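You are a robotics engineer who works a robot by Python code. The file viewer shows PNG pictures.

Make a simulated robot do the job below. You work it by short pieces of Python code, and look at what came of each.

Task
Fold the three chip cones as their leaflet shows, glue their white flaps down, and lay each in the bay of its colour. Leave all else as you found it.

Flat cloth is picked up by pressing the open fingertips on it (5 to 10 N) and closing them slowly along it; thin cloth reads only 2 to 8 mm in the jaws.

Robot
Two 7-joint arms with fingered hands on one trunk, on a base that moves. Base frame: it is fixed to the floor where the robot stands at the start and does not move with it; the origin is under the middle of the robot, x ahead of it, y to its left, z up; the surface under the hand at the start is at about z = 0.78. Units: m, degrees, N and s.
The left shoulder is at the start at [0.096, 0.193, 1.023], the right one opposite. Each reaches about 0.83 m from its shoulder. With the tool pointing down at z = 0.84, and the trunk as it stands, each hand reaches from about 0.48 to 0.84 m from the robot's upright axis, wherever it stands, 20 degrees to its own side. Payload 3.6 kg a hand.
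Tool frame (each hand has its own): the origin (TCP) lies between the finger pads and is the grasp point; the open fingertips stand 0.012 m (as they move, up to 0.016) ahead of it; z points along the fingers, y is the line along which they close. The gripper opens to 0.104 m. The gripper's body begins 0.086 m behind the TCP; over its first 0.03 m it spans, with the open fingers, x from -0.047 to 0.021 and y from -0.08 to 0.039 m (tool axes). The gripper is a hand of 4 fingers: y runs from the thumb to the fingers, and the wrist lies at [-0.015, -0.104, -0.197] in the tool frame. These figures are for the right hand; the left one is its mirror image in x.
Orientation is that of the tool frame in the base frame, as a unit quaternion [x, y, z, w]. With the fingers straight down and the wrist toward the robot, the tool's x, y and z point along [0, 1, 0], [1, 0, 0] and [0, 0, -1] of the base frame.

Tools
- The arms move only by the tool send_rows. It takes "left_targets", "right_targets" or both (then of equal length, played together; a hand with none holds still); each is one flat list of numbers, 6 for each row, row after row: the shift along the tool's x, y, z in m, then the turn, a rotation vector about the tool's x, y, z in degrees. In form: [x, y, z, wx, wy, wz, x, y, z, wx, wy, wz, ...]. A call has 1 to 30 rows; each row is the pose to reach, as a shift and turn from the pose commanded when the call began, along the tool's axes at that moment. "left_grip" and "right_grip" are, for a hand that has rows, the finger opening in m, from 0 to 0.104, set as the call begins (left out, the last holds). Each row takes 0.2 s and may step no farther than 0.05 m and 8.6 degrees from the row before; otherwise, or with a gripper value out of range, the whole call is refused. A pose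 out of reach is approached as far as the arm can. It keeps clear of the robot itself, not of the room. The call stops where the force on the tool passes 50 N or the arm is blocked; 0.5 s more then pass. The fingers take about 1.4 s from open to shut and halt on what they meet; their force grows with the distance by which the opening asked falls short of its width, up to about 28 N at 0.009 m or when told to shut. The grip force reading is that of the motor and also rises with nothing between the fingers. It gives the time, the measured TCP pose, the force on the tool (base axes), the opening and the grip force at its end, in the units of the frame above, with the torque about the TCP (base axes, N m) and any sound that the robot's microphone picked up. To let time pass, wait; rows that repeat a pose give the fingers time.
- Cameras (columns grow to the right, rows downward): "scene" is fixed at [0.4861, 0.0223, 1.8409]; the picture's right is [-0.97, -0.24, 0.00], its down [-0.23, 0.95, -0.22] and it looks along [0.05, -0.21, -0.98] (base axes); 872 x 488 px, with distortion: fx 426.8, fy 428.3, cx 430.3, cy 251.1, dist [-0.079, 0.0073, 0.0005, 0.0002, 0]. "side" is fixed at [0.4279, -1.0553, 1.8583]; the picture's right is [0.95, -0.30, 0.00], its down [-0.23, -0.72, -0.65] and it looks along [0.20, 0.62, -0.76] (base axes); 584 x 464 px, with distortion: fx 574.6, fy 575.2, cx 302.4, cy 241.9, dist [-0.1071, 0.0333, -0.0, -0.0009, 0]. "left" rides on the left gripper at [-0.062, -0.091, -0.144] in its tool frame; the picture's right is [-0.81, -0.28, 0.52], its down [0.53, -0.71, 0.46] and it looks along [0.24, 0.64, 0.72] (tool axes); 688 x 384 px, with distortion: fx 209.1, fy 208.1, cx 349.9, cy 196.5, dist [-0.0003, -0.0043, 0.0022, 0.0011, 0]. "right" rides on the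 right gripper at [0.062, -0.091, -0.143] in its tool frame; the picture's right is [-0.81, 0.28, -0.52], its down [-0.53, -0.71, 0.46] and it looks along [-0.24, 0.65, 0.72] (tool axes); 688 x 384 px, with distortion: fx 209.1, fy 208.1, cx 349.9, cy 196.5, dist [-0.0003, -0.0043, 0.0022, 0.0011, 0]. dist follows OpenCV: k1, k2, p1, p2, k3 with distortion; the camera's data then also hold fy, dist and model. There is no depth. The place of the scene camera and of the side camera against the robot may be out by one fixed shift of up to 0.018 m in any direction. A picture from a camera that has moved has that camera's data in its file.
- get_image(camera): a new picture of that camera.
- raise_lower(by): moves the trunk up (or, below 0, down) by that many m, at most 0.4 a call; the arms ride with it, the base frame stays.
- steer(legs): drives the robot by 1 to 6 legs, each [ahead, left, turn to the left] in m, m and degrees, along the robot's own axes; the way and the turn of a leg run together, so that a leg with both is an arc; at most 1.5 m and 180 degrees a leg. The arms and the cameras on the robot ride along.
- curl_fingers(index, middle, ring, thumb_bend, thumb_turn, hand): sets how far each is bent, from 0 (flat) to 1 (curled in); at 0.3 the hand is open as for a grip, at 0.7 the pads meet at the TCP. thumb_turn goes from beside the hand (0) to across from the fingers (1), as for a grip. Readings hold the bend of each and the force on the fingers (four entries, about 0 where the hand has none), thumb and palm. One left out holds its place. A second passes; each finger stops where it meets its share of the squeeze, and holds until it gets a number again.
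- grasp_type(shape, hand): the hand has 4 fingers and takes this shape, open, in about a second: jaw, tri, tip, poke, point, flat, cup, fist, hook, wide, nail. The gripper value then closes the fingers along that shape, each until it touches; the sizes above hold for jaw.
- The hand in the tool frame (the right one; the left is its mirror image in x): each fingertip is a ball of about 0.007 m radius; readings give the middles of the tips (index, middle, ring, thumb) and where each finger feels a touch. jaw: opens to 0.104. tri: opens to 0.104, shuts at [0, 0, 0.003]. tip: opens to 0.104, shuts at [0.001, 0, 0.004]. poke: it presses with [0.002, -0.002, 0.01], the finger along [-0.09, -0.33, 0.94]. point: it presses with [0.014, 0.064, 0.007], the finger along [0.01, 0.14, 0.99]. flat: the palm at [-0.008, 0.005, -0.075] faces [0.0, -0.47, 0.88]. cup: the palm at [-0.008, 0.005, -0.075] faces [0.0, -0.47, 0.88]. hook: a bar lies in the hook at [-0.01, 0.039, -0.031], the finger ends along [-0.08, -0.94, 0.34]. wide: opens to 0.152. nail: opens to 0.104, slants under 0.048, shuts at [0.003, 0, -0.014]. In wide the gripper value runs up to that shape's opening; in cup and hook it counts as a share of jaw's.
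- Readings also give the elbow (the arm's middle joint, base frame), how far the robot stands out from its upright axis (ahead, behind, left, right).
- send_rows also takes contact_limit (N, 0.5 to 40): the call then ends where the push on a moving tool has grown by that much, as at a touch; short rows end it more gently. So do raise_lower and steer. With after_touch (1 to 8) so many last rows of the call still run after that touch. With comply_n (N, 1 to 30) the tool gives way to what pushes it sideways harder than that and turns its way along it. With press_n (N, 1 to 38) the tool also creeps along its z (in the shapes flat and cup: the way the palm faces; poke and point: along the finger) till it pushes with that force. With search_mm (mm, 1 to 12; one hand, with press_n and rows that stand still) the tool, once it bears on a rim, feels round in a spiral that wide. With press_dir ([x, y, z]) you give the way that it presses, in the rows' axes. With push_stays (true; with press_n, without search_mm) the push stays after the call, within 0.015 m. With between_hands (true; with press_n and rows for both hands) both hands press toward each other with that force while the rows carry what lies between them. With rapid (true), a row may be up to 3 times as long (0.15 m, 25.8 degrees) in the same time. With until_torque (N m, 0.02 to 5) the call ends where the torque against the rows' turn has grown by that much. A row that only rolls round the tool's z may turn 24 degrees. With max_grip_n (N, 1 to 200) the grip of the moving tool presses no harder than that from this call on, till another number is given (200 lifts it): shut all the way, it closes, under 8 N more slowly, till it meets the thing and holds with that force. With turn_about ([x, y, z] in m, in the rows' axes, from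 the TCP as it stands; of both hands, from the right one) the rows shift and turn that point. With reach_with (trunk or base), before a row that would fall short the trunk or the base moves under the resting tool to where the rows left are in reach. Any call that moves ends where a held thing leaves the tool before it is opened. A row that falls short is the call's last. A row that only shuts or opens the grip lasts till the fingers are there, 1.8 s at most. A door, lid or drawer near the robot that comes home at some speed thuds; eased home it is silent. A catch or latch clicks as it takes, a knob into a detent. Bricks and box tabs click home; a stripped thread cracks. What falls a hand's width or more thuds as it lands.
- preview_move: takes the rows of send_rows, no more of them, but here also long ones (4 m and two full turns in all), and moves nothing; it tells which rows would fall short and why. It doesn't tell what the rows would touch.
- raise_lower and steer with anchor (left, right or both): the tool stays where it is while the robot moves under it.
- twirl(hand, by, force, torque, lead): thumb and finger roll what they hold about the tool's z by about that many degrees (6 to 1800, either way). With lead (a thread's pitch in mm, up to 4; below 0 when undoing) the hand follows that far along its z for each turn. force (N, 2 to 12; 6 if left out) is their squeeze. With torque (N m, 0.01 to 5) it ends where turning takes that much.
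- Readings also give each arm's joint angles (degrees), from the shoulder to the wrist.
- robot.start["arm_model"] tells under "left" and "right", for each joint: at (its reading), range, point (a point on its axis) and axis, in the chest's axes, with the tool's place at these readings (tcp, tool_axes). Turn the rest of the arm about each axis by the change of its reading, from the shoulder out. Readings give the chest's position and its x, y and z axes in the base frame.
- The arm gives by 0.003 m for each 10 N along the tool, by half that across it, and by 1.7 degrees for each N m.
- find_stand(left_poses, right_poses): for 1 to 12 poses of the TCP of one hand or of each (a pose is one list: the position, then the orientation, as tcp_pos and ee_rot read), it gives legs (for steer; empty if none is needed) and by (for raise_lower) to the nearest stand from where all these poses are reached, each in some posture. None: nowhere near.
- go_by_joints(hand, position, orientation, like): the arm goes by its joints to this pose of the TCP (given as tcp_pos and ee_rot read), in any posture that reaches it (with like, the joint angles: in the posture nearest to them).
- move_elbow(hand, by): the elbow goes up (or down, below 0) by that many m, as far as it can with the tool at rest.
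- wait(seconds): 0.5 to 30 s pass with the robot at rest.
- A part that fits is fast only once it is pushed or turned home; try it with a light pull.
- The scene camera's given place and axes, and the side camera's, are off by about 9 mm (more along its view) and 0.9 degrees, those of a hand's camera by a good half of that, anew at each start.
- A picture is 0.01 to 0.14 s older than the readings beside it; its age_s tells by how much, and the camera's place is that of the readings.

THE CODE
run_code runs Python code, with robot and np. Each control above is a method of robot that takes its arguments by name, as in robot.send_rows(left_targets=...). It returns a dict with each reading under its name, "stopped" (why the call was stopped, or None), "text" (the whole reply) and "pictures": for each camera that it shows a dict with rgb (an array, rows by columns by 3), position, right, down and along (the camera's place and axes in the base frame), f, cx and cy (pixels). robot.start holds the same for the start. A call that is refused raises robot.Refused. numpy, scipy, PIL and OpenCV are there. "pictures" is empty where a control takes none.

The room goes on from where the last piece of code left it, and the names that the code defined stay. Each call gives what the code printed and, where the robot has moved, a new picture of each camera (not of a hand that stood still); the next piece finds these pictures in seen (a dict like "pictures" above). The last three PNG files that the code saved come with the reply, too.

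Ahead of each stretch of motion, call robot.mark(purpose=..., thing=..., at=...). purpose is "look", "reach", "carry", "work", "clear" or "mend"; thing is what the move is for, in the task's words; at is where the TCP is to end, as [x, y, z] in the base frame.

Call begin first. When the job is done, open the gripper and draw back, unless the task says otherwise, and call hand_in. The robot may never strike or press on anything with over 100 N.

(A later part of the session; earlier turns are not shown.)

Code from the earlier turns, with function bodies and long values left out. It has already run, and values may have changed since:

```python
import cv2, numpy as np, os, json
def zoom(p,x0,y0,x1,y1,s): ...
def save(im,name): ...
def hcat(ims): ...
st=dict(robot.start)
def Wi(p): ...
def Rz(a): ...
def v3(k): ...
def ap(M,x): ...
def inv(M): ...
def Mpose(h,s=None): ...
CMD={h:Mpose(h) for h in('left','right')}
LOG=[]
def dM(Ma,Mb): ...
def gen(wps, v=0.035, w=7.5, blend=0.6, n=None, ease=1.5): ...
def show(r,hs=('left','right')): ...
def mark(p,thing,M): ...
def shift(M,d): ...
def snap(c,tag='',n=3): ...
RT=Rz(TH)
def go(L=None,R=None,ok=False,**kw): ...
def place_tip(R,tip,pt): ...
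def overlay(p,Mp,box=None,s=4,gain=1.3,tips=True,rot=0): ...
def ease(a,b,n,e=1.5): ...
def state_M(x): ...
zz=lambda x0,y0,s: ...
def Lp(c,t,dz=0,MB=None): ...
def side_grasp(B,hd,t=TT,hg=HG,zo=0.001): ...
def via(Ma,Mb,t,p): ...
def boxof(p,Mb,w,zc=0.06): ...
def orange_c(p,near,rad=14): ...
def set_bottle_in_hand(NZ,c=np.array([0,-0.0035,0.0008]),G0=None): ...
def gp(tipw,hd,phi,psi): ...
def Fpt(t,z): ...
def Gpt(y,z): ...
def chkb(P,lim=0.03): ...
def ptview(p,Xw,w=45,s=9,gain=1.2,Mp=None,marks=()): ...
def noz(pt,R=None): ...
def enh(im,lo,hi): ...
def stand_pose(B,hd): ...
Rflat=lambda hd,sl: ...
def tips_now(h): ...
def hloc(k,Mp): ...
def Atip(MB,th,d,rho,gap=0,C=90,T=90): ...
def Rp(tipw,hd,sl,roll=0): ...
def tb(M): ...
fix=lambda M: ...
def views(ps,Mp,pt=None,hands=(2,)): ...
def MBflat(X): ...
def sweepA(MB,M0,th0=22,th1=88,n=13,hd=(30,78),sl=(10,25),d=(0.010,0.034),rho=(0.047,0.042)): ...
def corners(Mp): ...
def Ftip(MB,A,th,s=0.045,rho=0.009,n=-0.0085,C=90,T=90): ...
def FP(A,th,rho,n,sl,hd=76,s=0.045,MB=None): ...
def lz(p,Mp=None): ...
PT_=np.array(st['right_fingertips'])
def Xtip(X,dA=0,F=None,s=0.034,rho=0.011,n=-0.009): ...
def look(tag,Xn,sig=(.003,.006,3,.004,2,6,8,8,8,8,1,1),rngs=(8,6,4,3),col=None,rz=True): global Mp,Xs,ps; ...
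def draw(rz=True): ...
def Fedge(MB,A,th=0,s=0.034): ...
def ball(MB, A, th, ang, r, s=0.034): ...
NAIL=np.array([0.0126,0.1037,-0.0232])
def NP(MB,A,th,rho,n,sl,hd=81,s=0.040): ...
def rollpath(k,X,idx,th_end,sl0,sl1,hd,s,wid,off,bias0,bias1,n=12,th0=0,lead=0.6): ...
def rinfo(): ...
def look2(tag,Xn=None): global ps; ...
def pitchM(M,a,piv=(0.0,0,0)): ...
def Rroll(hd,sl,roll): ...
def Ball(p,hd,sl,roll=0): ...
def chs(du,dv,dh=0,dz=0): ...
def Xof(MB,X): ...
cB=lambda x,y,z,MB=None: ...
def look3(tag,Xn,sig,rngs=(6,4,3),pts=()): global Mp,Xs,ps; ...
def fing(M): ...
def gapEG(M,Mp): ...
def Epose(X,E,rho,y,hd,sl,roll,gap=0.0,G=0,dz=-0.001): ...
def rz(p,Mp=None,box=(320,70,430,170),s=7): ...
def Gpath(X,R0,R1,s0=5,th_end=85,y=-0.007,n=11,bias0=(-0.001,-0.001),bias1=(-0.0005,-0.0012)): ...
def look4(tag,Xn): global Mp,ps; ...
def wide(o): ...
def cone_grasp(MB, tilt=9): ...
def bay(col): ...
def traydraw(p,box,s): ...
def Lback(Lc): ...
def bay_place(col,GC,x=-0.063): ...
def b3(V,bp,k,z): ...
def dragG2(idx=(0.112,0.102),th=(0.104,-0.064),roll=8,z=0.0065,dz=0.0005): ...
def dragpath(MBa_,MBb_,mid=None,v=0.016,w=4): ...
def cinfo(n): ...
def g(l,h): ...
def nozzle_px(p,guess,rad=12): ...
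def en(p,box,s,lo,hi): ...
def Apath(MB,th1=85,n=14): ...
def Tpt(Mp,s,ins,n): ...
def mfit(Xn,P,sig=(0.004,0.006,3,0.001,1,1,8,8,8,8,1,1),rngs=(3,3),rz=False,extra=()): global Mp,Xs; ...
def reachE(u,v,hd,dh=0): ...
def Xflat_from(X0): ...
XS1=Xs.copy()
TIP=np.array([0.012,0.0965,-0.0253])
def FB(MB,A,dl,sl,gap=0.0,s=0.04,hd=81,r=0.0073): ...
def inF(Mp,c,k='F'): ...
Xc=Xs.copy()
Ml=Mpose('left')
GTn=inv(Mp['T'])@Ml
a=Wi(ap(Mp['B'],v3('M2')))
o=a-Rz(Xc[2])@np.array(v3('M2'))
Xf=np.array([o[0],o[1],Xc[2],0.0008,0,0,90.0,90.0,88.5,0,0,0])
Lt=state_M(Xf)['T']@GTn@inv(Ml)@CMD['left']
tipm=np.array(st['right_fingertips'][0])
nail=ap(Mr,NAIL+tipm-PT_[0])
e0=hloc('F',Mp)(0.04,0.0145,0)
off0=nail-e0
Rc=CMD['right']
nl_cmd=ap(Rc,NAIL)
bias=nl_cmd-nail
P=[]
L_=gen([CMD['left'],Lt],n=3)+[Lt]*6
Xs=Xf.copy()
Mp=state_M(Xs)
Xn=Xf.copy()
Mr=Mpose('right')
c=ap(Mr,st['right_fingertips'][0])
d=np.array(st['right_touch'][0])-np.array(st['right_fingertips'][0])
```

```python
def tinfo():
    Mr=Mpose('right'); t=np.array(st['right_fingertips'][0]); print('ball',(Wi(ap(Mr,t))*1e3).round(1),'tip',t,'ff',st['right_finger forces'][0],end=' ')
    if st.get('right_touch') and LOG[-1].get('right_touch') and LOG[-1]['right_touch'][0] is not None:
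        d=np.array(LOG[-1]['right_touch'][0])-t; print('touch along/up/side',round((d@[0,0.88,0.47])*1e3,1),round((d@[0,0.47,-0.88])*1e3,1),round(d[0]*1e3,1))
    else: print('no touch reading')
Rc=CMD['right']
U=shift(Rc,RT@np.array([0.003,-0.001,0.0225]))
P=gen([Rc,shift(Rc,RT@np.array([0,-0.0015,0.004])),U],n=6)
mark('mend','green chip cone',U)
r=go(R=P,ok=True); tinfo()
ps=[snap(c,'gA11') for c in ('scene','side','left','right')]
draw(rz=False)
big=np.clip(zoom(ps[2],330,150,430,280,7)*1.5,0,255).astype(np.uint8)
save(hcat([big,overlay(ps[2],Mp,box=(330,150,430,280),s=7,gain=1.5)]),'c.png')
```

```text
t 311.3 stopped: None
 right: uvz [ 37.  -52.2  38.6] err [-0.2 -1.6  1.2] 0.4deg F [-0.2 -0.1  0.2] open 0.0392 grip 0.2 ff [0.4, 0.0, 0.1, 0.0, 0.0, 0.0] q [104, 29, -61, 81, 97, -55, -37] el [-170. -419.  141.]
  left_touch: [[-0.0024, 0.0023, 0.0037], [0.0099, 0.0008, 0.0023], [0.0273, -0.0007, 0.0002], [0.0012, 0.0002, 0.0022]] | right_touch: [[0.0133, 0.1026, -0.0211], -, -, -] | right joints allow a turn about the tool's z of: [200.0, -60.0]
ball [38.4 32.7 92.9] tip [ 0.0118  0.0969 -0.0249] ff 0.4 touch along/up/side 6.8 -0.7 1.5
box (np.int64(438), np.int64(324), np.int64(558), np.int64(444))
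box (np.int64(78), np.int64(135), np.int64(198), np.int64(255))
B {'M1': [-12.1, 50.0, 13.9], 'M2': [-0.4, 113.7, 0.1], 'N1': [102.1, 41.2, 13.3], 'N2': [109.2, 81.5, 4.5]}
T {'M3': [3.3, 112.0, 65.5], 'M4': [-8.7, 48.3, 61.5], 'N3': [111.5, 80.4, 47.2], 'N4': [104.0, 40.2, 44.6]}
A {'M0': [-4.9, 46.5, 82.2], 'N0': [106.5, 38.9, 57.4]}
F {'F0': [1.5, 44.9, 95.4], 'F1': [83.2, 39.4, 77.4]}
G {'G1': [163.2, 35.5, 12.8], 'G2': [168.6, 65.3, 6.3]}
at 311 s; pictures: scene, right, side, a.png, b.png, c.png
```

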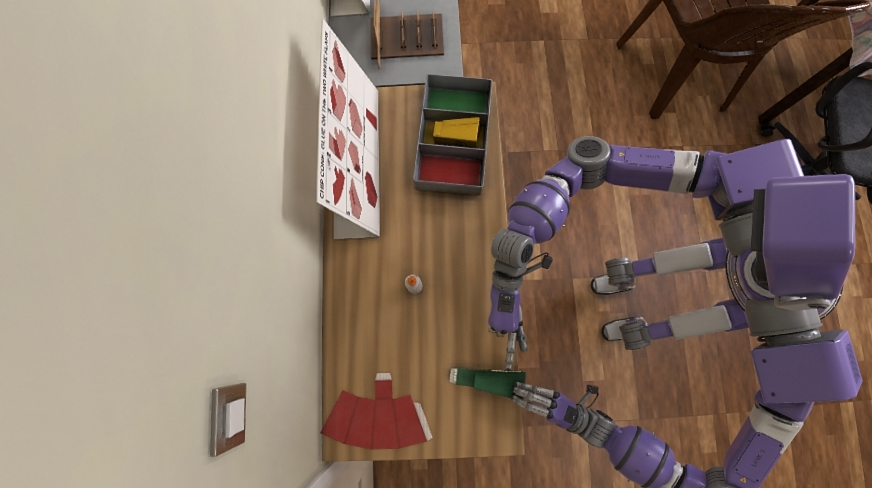

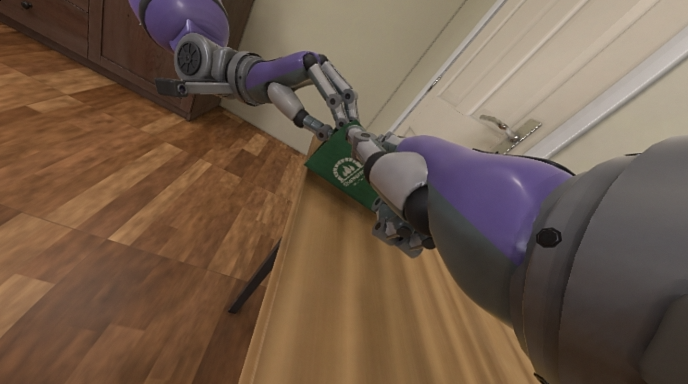

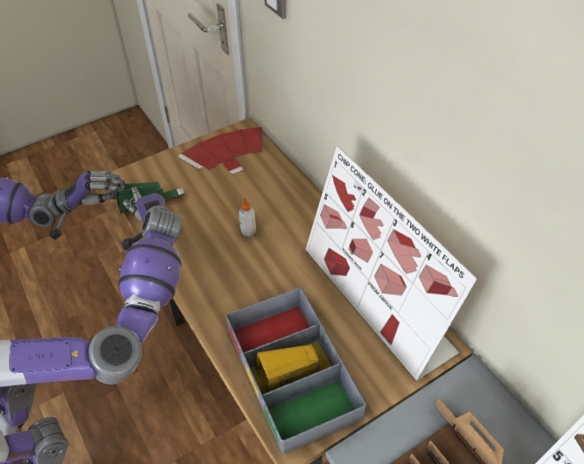

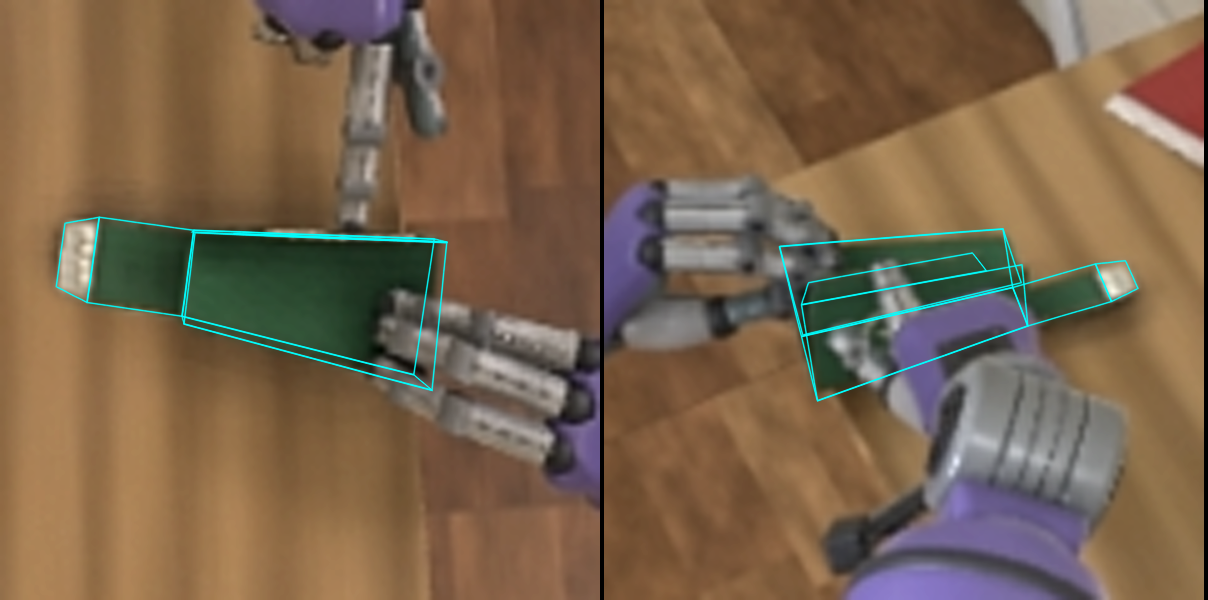

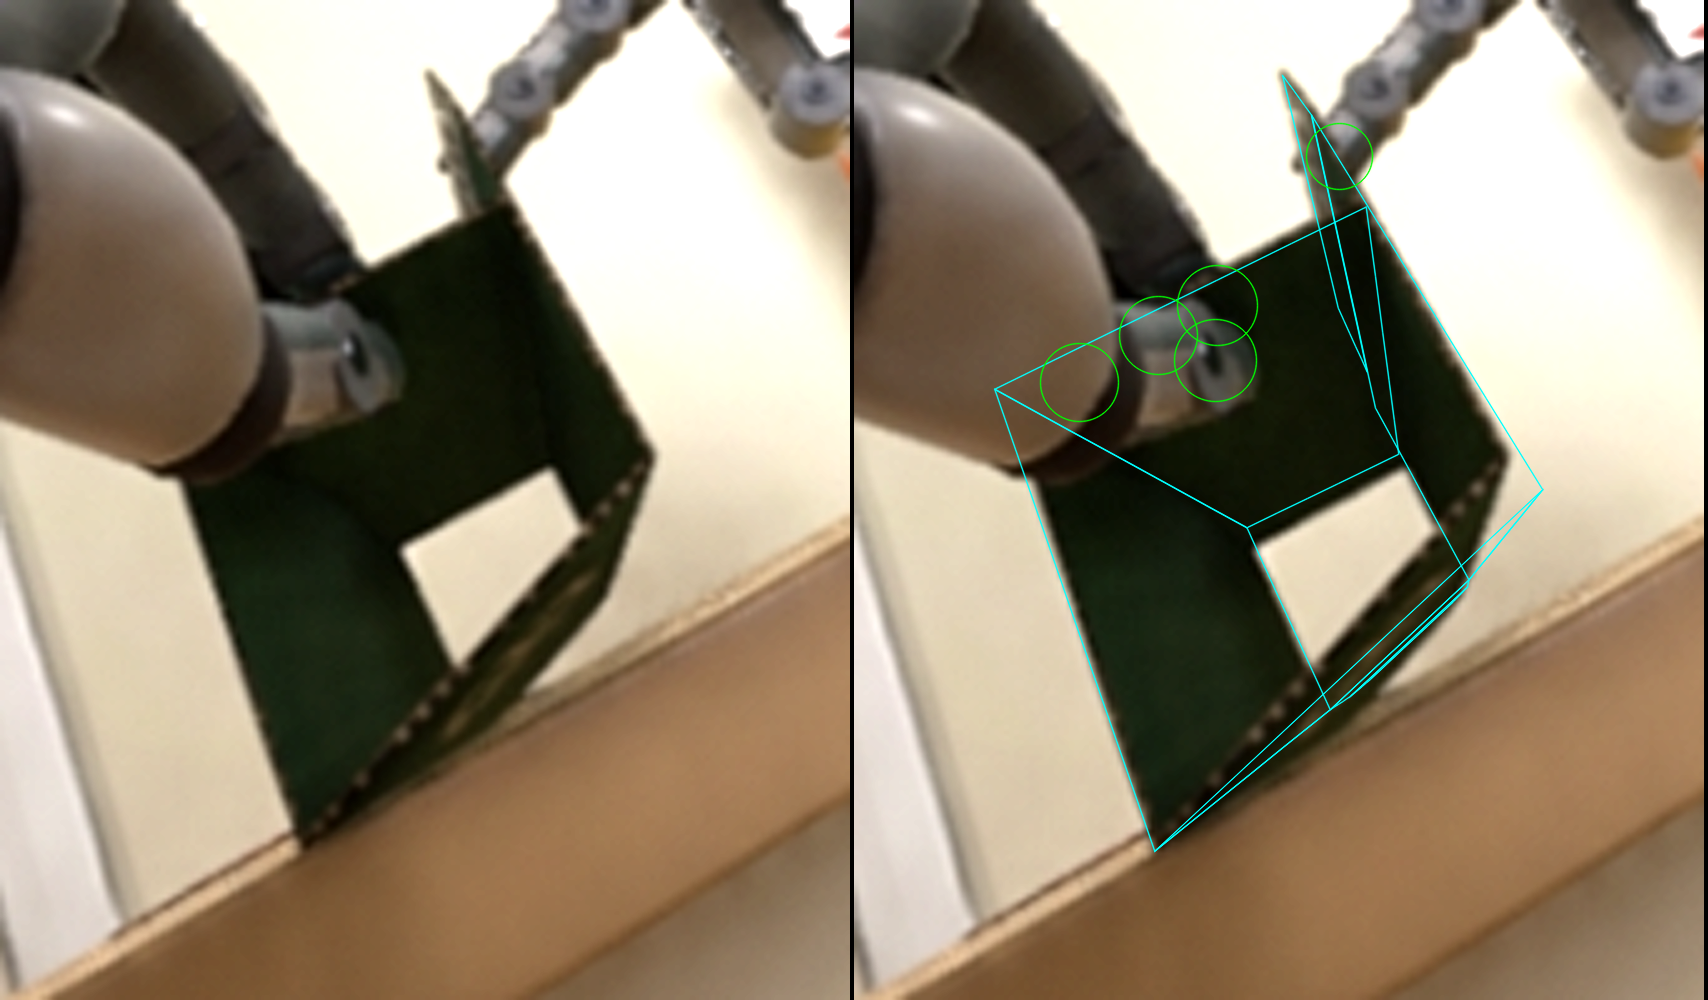

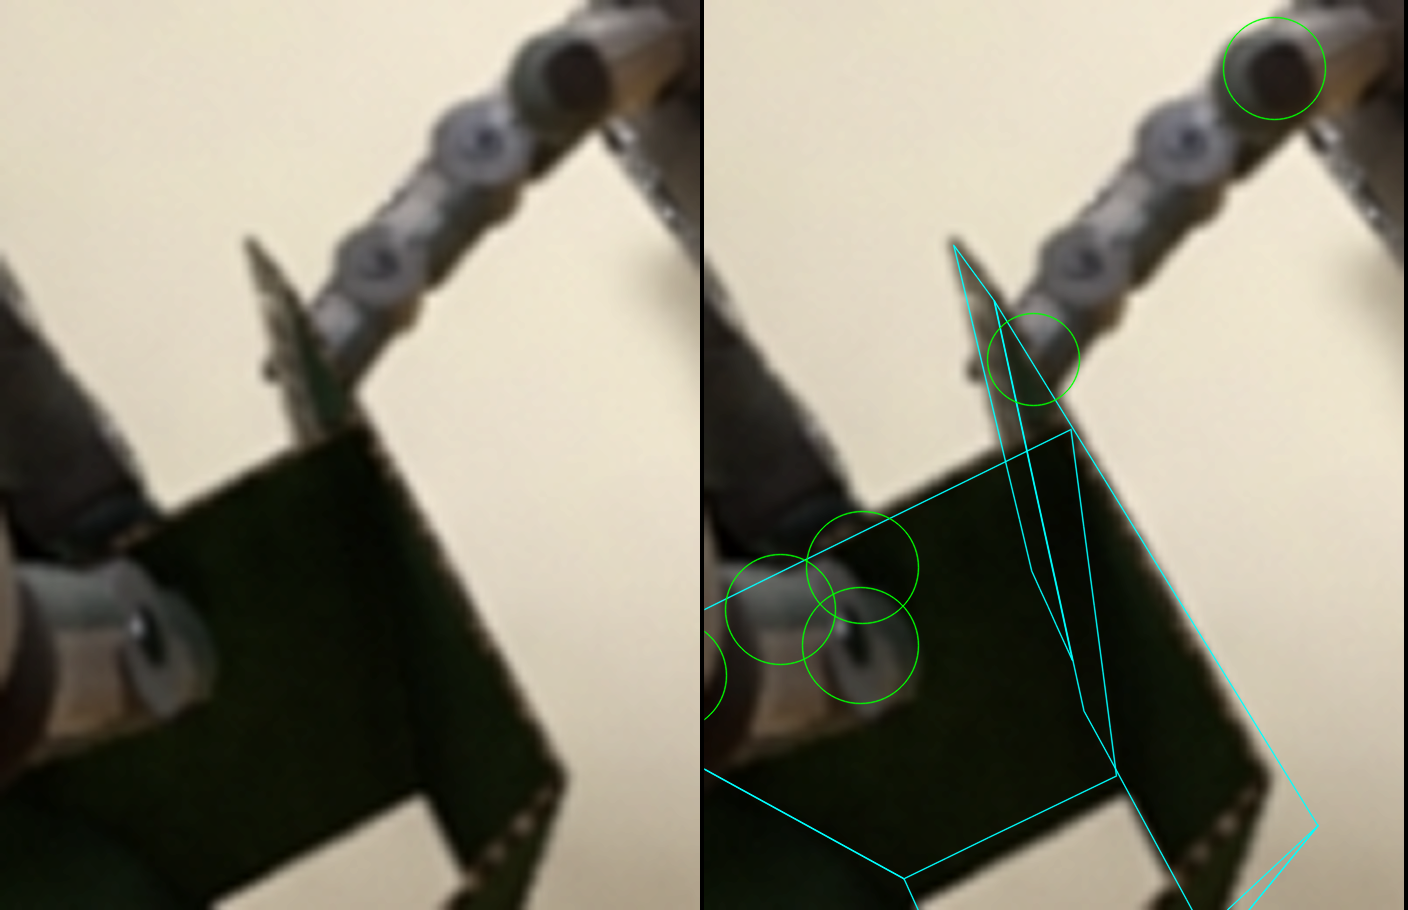

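```python
Rc=CMD['right']
D=shift(Rc,RT@np.array([-0.0022,0.0012,-0.0190]))
mark('mend','green chip cone',D)
r=go(R=gen([Rc,D],n=6),ok=True); tinfo(); show(r,('left',))
ps=[snap(c,'gA12') for c in ('scene','side','left','right')]
Xs=Xf.copy(); Xs[1]+=0.001; Mp=state_M(Xs); draw(rz=False)
```

```text
t 312.8 stopped: None
 right: uvz [ 34.5 -51.1  20.4] err [-0.3 -1.1  2. ] 0.6deg F [ 0.2 -0.1  0.7] open 0.0393 grip 0.6 ff [0.7, 0.0, 0.1, 0.0, 0.0, 0.0] q [102, 29, -62, 81, 96, -54, -38] el [-176. -419.  130.]
  left_touch: [[-0.0021, 0.0018, 0.0042], [0.0095, 0.001, 0.0025], [0.0281, -0.0019, 0.0004], [0.0024, -0.0003, 0.0015]] | right_touch: [[0.0136, 0.1043, -0.0238], -, -, -] | right joints allow a turn about the tool's z of: [200.0, -70.0]
ball [35.  33.6 76.7] tip [ 0.0124  0.0973 -0.0267] ff 0.7 touch along/up/side 7.5 0.7 1.2
t 312.8 stopped: None
 left: uvz [12.1 76.8 62. ] err [ 0.3 -2.1  0.8] 0.3deg F [ 0.5 -1.   3.6] open 0.0 grip 17.6 ff [11.7, 4.7, 3.0, 0.1, 14.8, 0.1] q [76, 59, -68, 102, -108, -42, 163] el [-409.  325.  101.]
  left_touch: [[-0.0021, 0.0018, 0.0042], [0.0095, 0.001, 0.0025], [0.0281, -0.0019, 0.0004], [0.0024, -0.0003, 0.0015]] | right_touch: [[0.0136, 0.1043, -0.0238], -, -, -] | right joints allow a turn about the tool's z of: [200.0, -70.0]
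box (np.int64(438), np.int64(321), np.int64(558), np.int64(441))
box (np.int64(79), np.int64(138), np.int64(199), np.int64(258))
B {'M1': [-13.1, 47.7, 0.8], 'M2': [-1.7, 112.9, 0.8], 'N1': [101.2, 39.7, 0.8], 'N2': [108.0, 81.0, 0.8]}
T {'M3': [4.6, 111.1, 66.1], 'M4': [-7.0, 47.2, 64.7], 'N3': [112.0, 79.9, 43.3], 'N4': [104.9, 39.5, 42.4]}
A {'M0': [-6.2, 45.4, 69.2], 'N0': [105.3, 38.3, 44.9]}
F {'F0': [0.2, 44.6, 82.5], 'F1': [82.0, 39.4, 64.9]}
G {'G1': [162.3, 34.6, 0.8], 'G2': [167.6, 65.1, 0.8]}
at 313 s; pictures: scene, right, side, a.png, b.png
```

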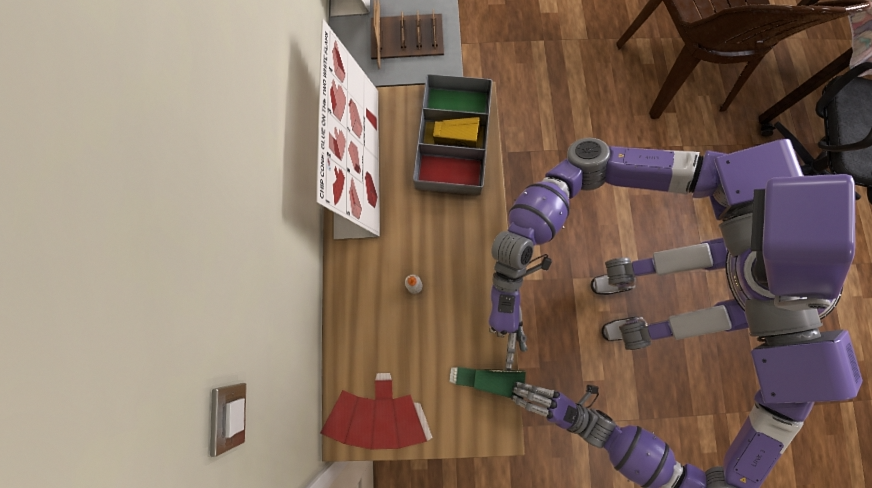

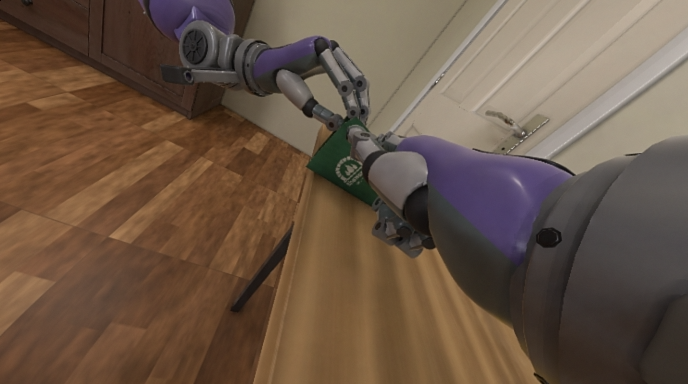

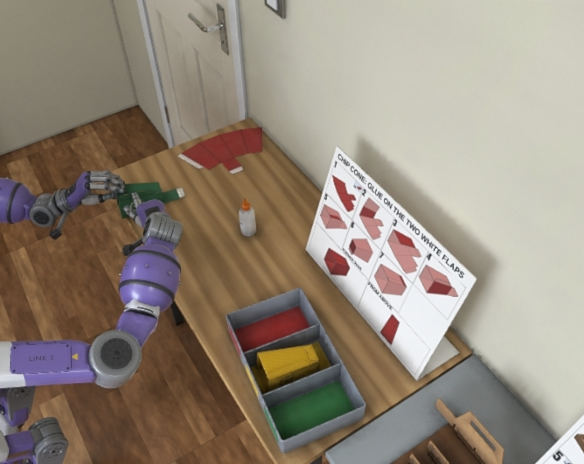

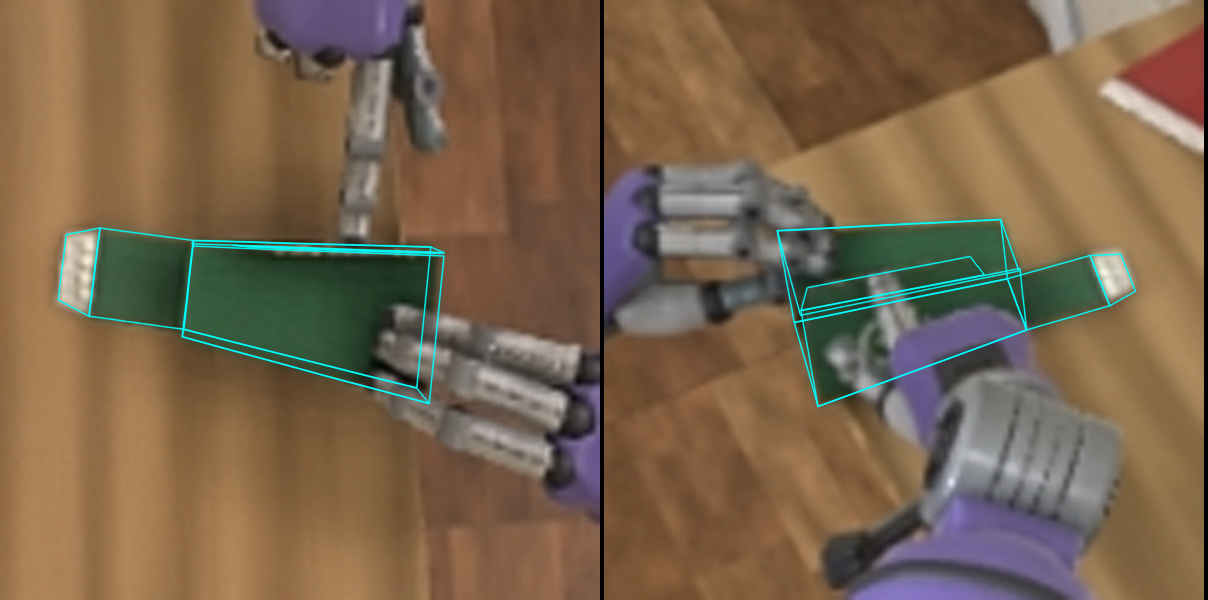

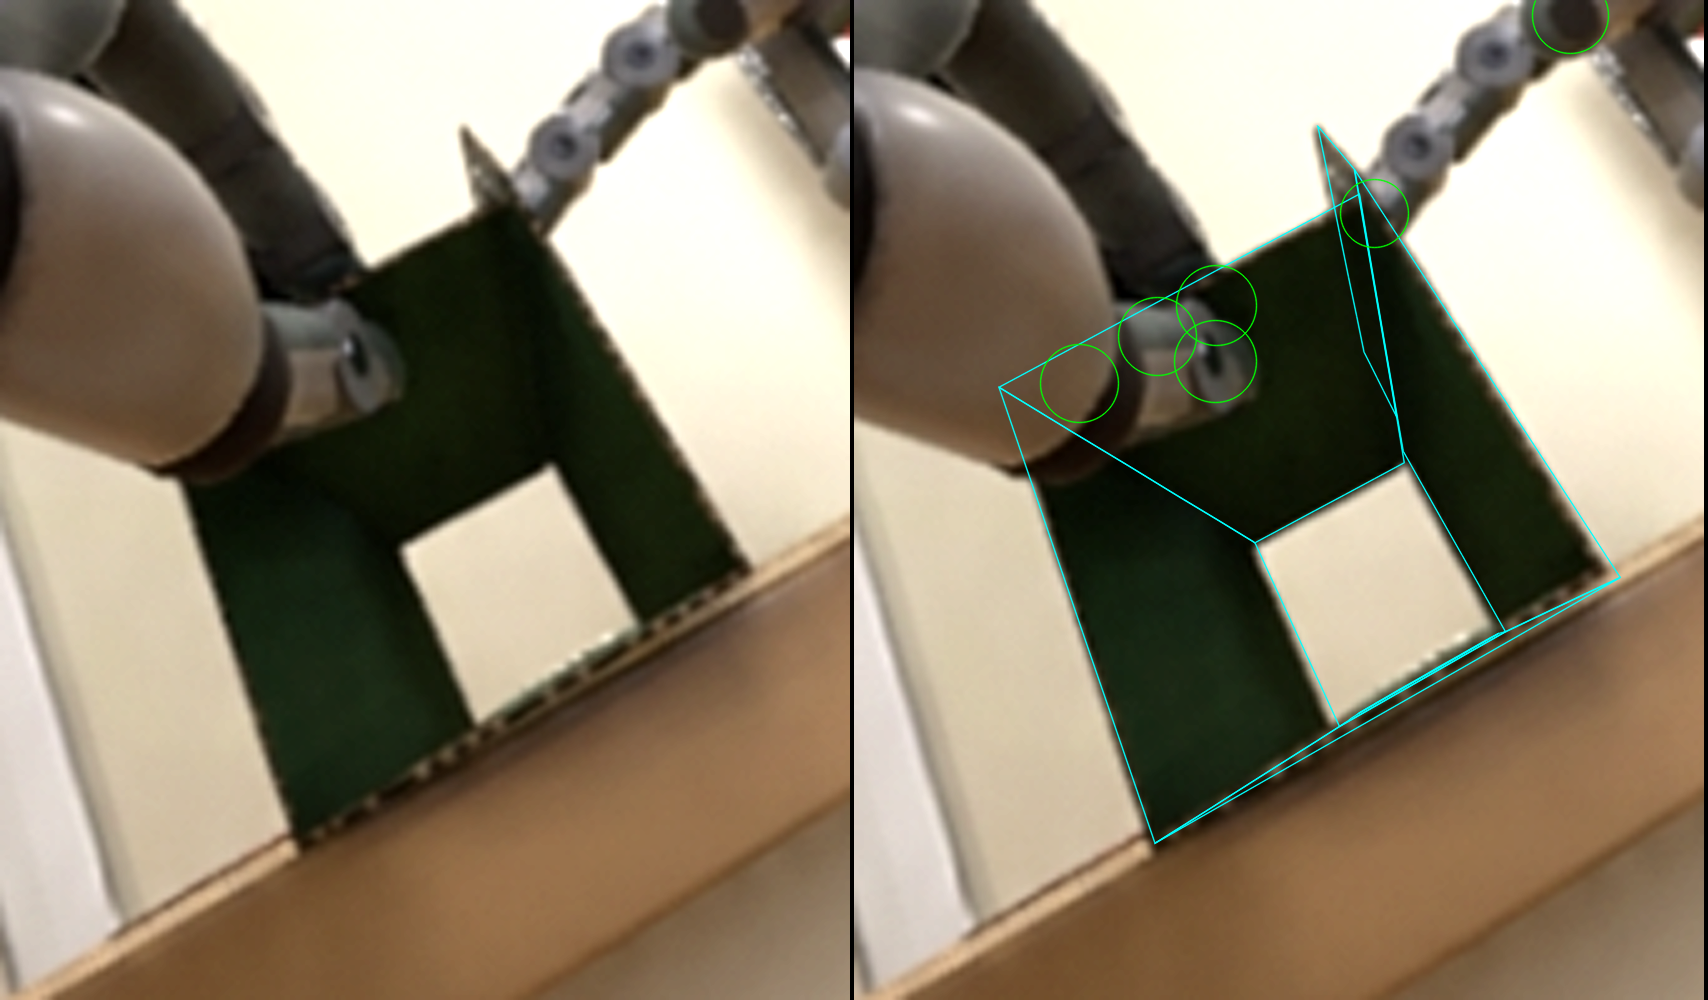

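```python
Xn=Xf.copy(); Xn[8]=87; Xn[5]=-1.5; Xn[6]=92; Xn[3]=0.0015; Xn[1]+=0.002
mfit(Xn,dict(M1=(750,570),M2=(298,852),N1=(639,622),N2=(476,722),N3=(401,549),N4=(553,463),M4=(508,198),F0=(463,127)),sig=(0.003,0.004,2,0.002,0.5,3,6,6,6,6,1,1),rngs=(2,))
Mr=Mpose('right'); c=ap(Mr,st['right_fingertips'][0]); tch=ap(Mr,st['right_touch'][0])
print('ball in F',(inF(Mp,c)*1e3).round(1),'touch',(inF(Mp,tch)*1e3).round(1),(Wi(tch)*1e3).round(1))
print('edge',(Wi(hloc('F',Mp)(0.04,0.0145,0))*1e3).round(1),'T edge',(Wi(Tpt(Mp,0.04,0,0))*1e3).round(1),(inF(Mp,Tpt(Mp,0.04,0,0))*1e3).round(1))
print('cmd ball',(Wi(ap(CMD['right'],PT_[0]))*1e3).round(1),'actual',(Wi(c)*1e3).round(1))
```

```text
fit n 231 u,v,z mm [-6.9 81.   1.1] hd,pitch,roll [-9.7 -0.2 -1.6] {'C': 92.6, 'T': 89.2, 'A': 86.1, 'F': -0.1, 'E': 0.1, 'G': 0.0}
box (np.int64(438), np.int64(322), np.int64(558), np.int64(442))
box (np.int64(79), np.int64(137), np.int64(199), np.int64(257))
B {'M1': [-12.1, 48.5, 2.0], 'M2': [-0.8, 113.7, 0.1], 'N1': [102.2, 40.7, 2.1], 'N2': [109.0, 82.0, 0.9]}
T {'M3': [4.8, 110.9, 65.5], 'M4': [-6.5, 47.0, 63.9], 'N3': [112.5, 80.2, 43.5], 'N4': [105.6, 39.8, 42.5]}
A {'M0': [-5.3, 45.4, 70.5], 'N0': [106.3, 38.7, 46.3]}
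F {'F0': [1.1, 44.4, 83.7], 'F1': [83.0, 39.5, 66.2]}
G {'G1': [163.4, 35.7, 2.3], 'G2': [168.6, 66.1, 1.4]}
ball in F [38.6 15.1 -8.7] touch [38.3 14.1 -1.1] [34.9 41.2 76.1]
edge [36.8 42.2 76.2] T edge [32.7 44.5 56.4] [40.1 -5.7  1.1]
cmd ball [35.6 34.6 71.7] actual [35.  33.6 76.7]
at 313 s; pictures: a.png, b.png
```

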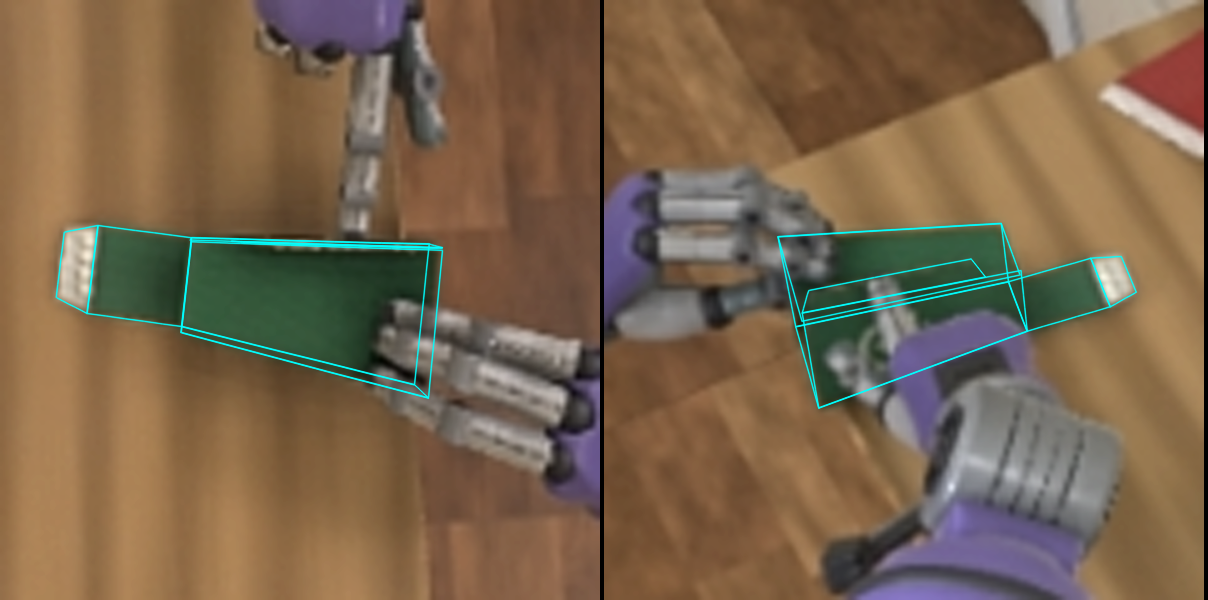

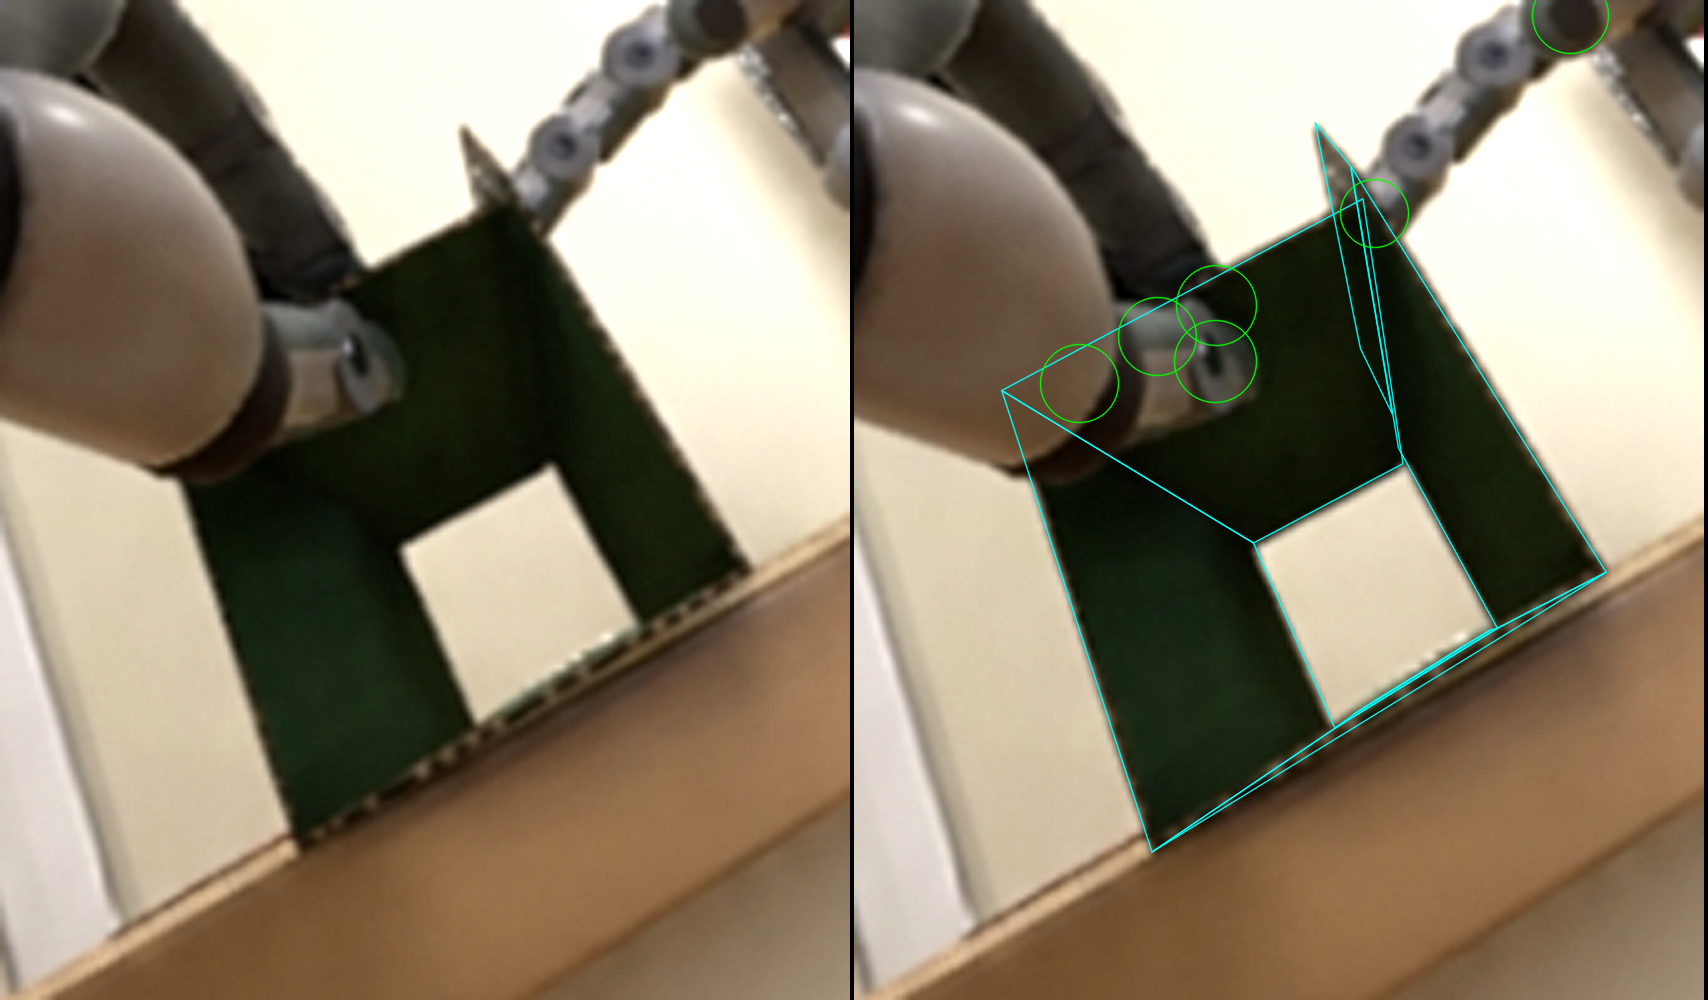

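```python
import inspect
ps=[snap(c,'n0') for c in ('scene','side','left','right')]
names=['go','gen','ease','sync','st','upd','show','prev','mark','Mpose','tb','shift','tshift','lerpM','via','about','place_tip','Rflat','Rroll','Rp','Ball','NP','FB','Apath','Tpt','inF','tinfo','rinfo','chk','chkb','clear','fmt','now_sph','sph','ikb','dp','chest','panels','MBof','MBw','MBflat','Xflat_from','state_M','hloc','snap','cal','fit_blank','bpT','fit3','look','draw','mfit','corners','overlay','ptview','botview','traydraw','topT','rollpath','Gpath','Epose','Xg','cB','pitchM','cone_grasp','bay_place','side_grasp','gp','Fpt','rollmid','stand_pose','set_bottle_in_hand','dragG2','dragpath','holdpose','Lfold','blankpath','Atip','drive','Lback']
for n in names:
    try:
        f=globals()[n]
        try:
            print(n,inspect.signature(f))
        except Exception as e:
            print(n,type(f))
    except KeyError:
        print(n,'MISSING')
```

```text
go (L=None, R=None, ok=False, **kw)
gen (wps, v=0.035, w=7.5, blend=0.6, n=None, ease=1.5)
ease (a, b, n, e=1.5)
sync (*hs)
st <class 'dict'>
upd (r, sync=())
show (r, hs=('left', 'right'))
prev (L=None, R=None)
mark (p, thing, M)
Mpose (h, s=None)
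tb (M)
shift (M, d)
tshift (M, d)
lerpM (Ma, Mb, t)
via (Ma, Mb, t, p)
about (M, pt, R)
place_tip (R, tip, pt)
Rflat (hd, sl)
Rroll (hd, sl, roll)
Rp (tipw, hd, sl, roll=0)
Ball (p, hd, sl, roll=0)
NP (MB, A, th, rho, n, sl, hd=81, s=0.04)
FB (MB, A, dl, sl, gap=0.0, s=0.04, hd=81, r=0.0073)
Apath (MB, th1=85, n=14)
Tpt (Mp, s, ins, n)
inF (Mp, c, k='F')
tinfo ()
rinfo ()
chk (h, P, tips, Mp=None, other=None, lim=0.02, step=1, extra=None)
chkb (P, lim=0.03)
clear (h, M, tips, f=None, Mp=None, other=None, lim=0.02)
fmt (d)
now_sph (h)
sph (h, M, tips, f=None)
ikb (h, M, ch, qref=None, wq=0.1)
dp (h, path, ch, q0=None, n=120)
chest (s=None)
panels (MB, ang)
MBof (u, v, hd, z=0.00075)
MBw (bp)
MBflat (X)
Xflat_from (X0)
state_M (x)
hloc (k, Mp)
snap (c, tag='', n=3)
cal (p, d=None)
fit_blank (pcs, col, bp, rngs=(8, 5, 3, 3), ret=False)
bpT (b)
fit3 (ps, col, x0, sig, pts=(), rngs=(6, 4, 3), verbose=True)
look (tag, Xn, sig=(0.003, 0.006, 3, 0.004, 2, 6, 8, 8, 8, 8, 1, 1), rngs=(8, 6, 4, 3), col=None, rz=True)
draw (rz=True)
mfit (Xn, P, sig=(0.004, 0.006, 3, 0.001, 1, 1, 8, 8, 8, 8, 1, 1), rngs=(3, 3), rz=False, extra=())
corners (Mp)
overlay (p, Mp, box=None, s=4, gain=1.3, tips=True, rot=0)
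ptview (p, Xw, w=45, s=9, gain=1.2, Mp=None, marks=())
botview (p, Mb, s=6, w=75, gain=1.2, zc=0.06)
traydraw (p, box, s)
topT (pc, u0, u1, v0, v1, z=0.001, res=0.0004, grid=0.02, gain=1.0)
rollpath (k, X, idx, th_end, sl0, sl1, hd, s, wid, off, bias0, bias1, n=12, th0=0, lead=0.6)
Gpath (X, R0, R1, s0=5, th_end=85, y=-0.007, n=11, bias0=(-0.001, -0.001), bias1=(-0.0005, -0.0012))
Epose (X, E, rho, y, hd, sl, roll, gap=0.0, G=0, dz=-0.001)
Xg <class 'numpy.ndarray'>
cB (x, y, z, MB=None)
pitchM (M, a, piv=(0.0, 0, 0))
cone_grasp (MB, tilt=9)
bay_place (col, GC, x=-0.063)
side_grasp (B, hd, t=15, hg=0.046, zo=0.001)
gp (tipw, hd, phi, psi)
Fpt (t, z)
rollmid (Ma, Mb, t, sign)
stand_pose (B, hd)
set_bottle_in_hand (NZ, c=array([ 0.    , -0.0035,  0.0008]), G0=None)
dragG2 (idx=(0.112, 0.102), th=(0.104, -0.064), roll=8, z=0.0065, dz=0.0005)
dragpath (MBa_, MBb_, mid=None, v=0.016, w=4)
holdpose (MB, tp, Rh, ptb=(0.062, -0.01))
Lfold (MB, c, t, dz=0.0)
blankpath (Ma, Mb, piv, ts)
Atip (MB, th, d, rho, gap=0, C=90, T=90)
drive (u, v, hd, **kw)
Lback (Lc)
at 313 s; pictures: none, as the robot has not moved
```

```python
print(Xs)
print(tb(Mpose('left')),tb(Mpose('right')))
print(tb(CMD['left']),tb(CMD['right']))
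tinfo()
Mp=state_M(Xs)
draw(rz=True)
```

```text
[-0.0069  0.081  -9.725   0.0011 -0.2144 -1.6423 92.6353 89.1583 86.1107 -0.0633  0.0855  0.0245]
[12.1 76.8 62. ] [ 34.5 -51.1  20.4]
[11.8 78.9 61.2] [ 34.8 -50.   18.4]
ball [35.  33.6 76.7] tip [ 0.0124  0.0973 -0.0267] ff 0.7 touch along/up/side 7.5 0.7 1.2
box (np.int64(438), np.int64(322), np.int64(558), np.int64(442))
box (np.int64(79), np.int64(137), np.int64(199), np.int64(257))
B {'M1': [-12.1, 48.5, 2.0], 'M2': [-0.8, 113.7, 0.1], 'N1': [102.2, 40.7, 2.1], 'N2': [109.0, 82.0, 0.9]}
T {'M3': [4.8, 110.9, 65.5], 'M4': [-6.5, 47.0, 63.9], 'N3': [112.5, 80.2, 43.5], 'N4': [105.6, 39.8, 42.5]}
A {'M0': [-5.3, 45.4, 70.5], 'N0': [106.3, 38.7, 46.3]}
F {'F0': [1.1, 44.4, 83.7], 'F1': [83.0, 39.5, 66.2]}
G {'G1': [163.4, 35.7, 2.3], 'G2': [168.6, 66.1, 1.4]}
at 313 s; pictures: a.png, b.png, c.png
```

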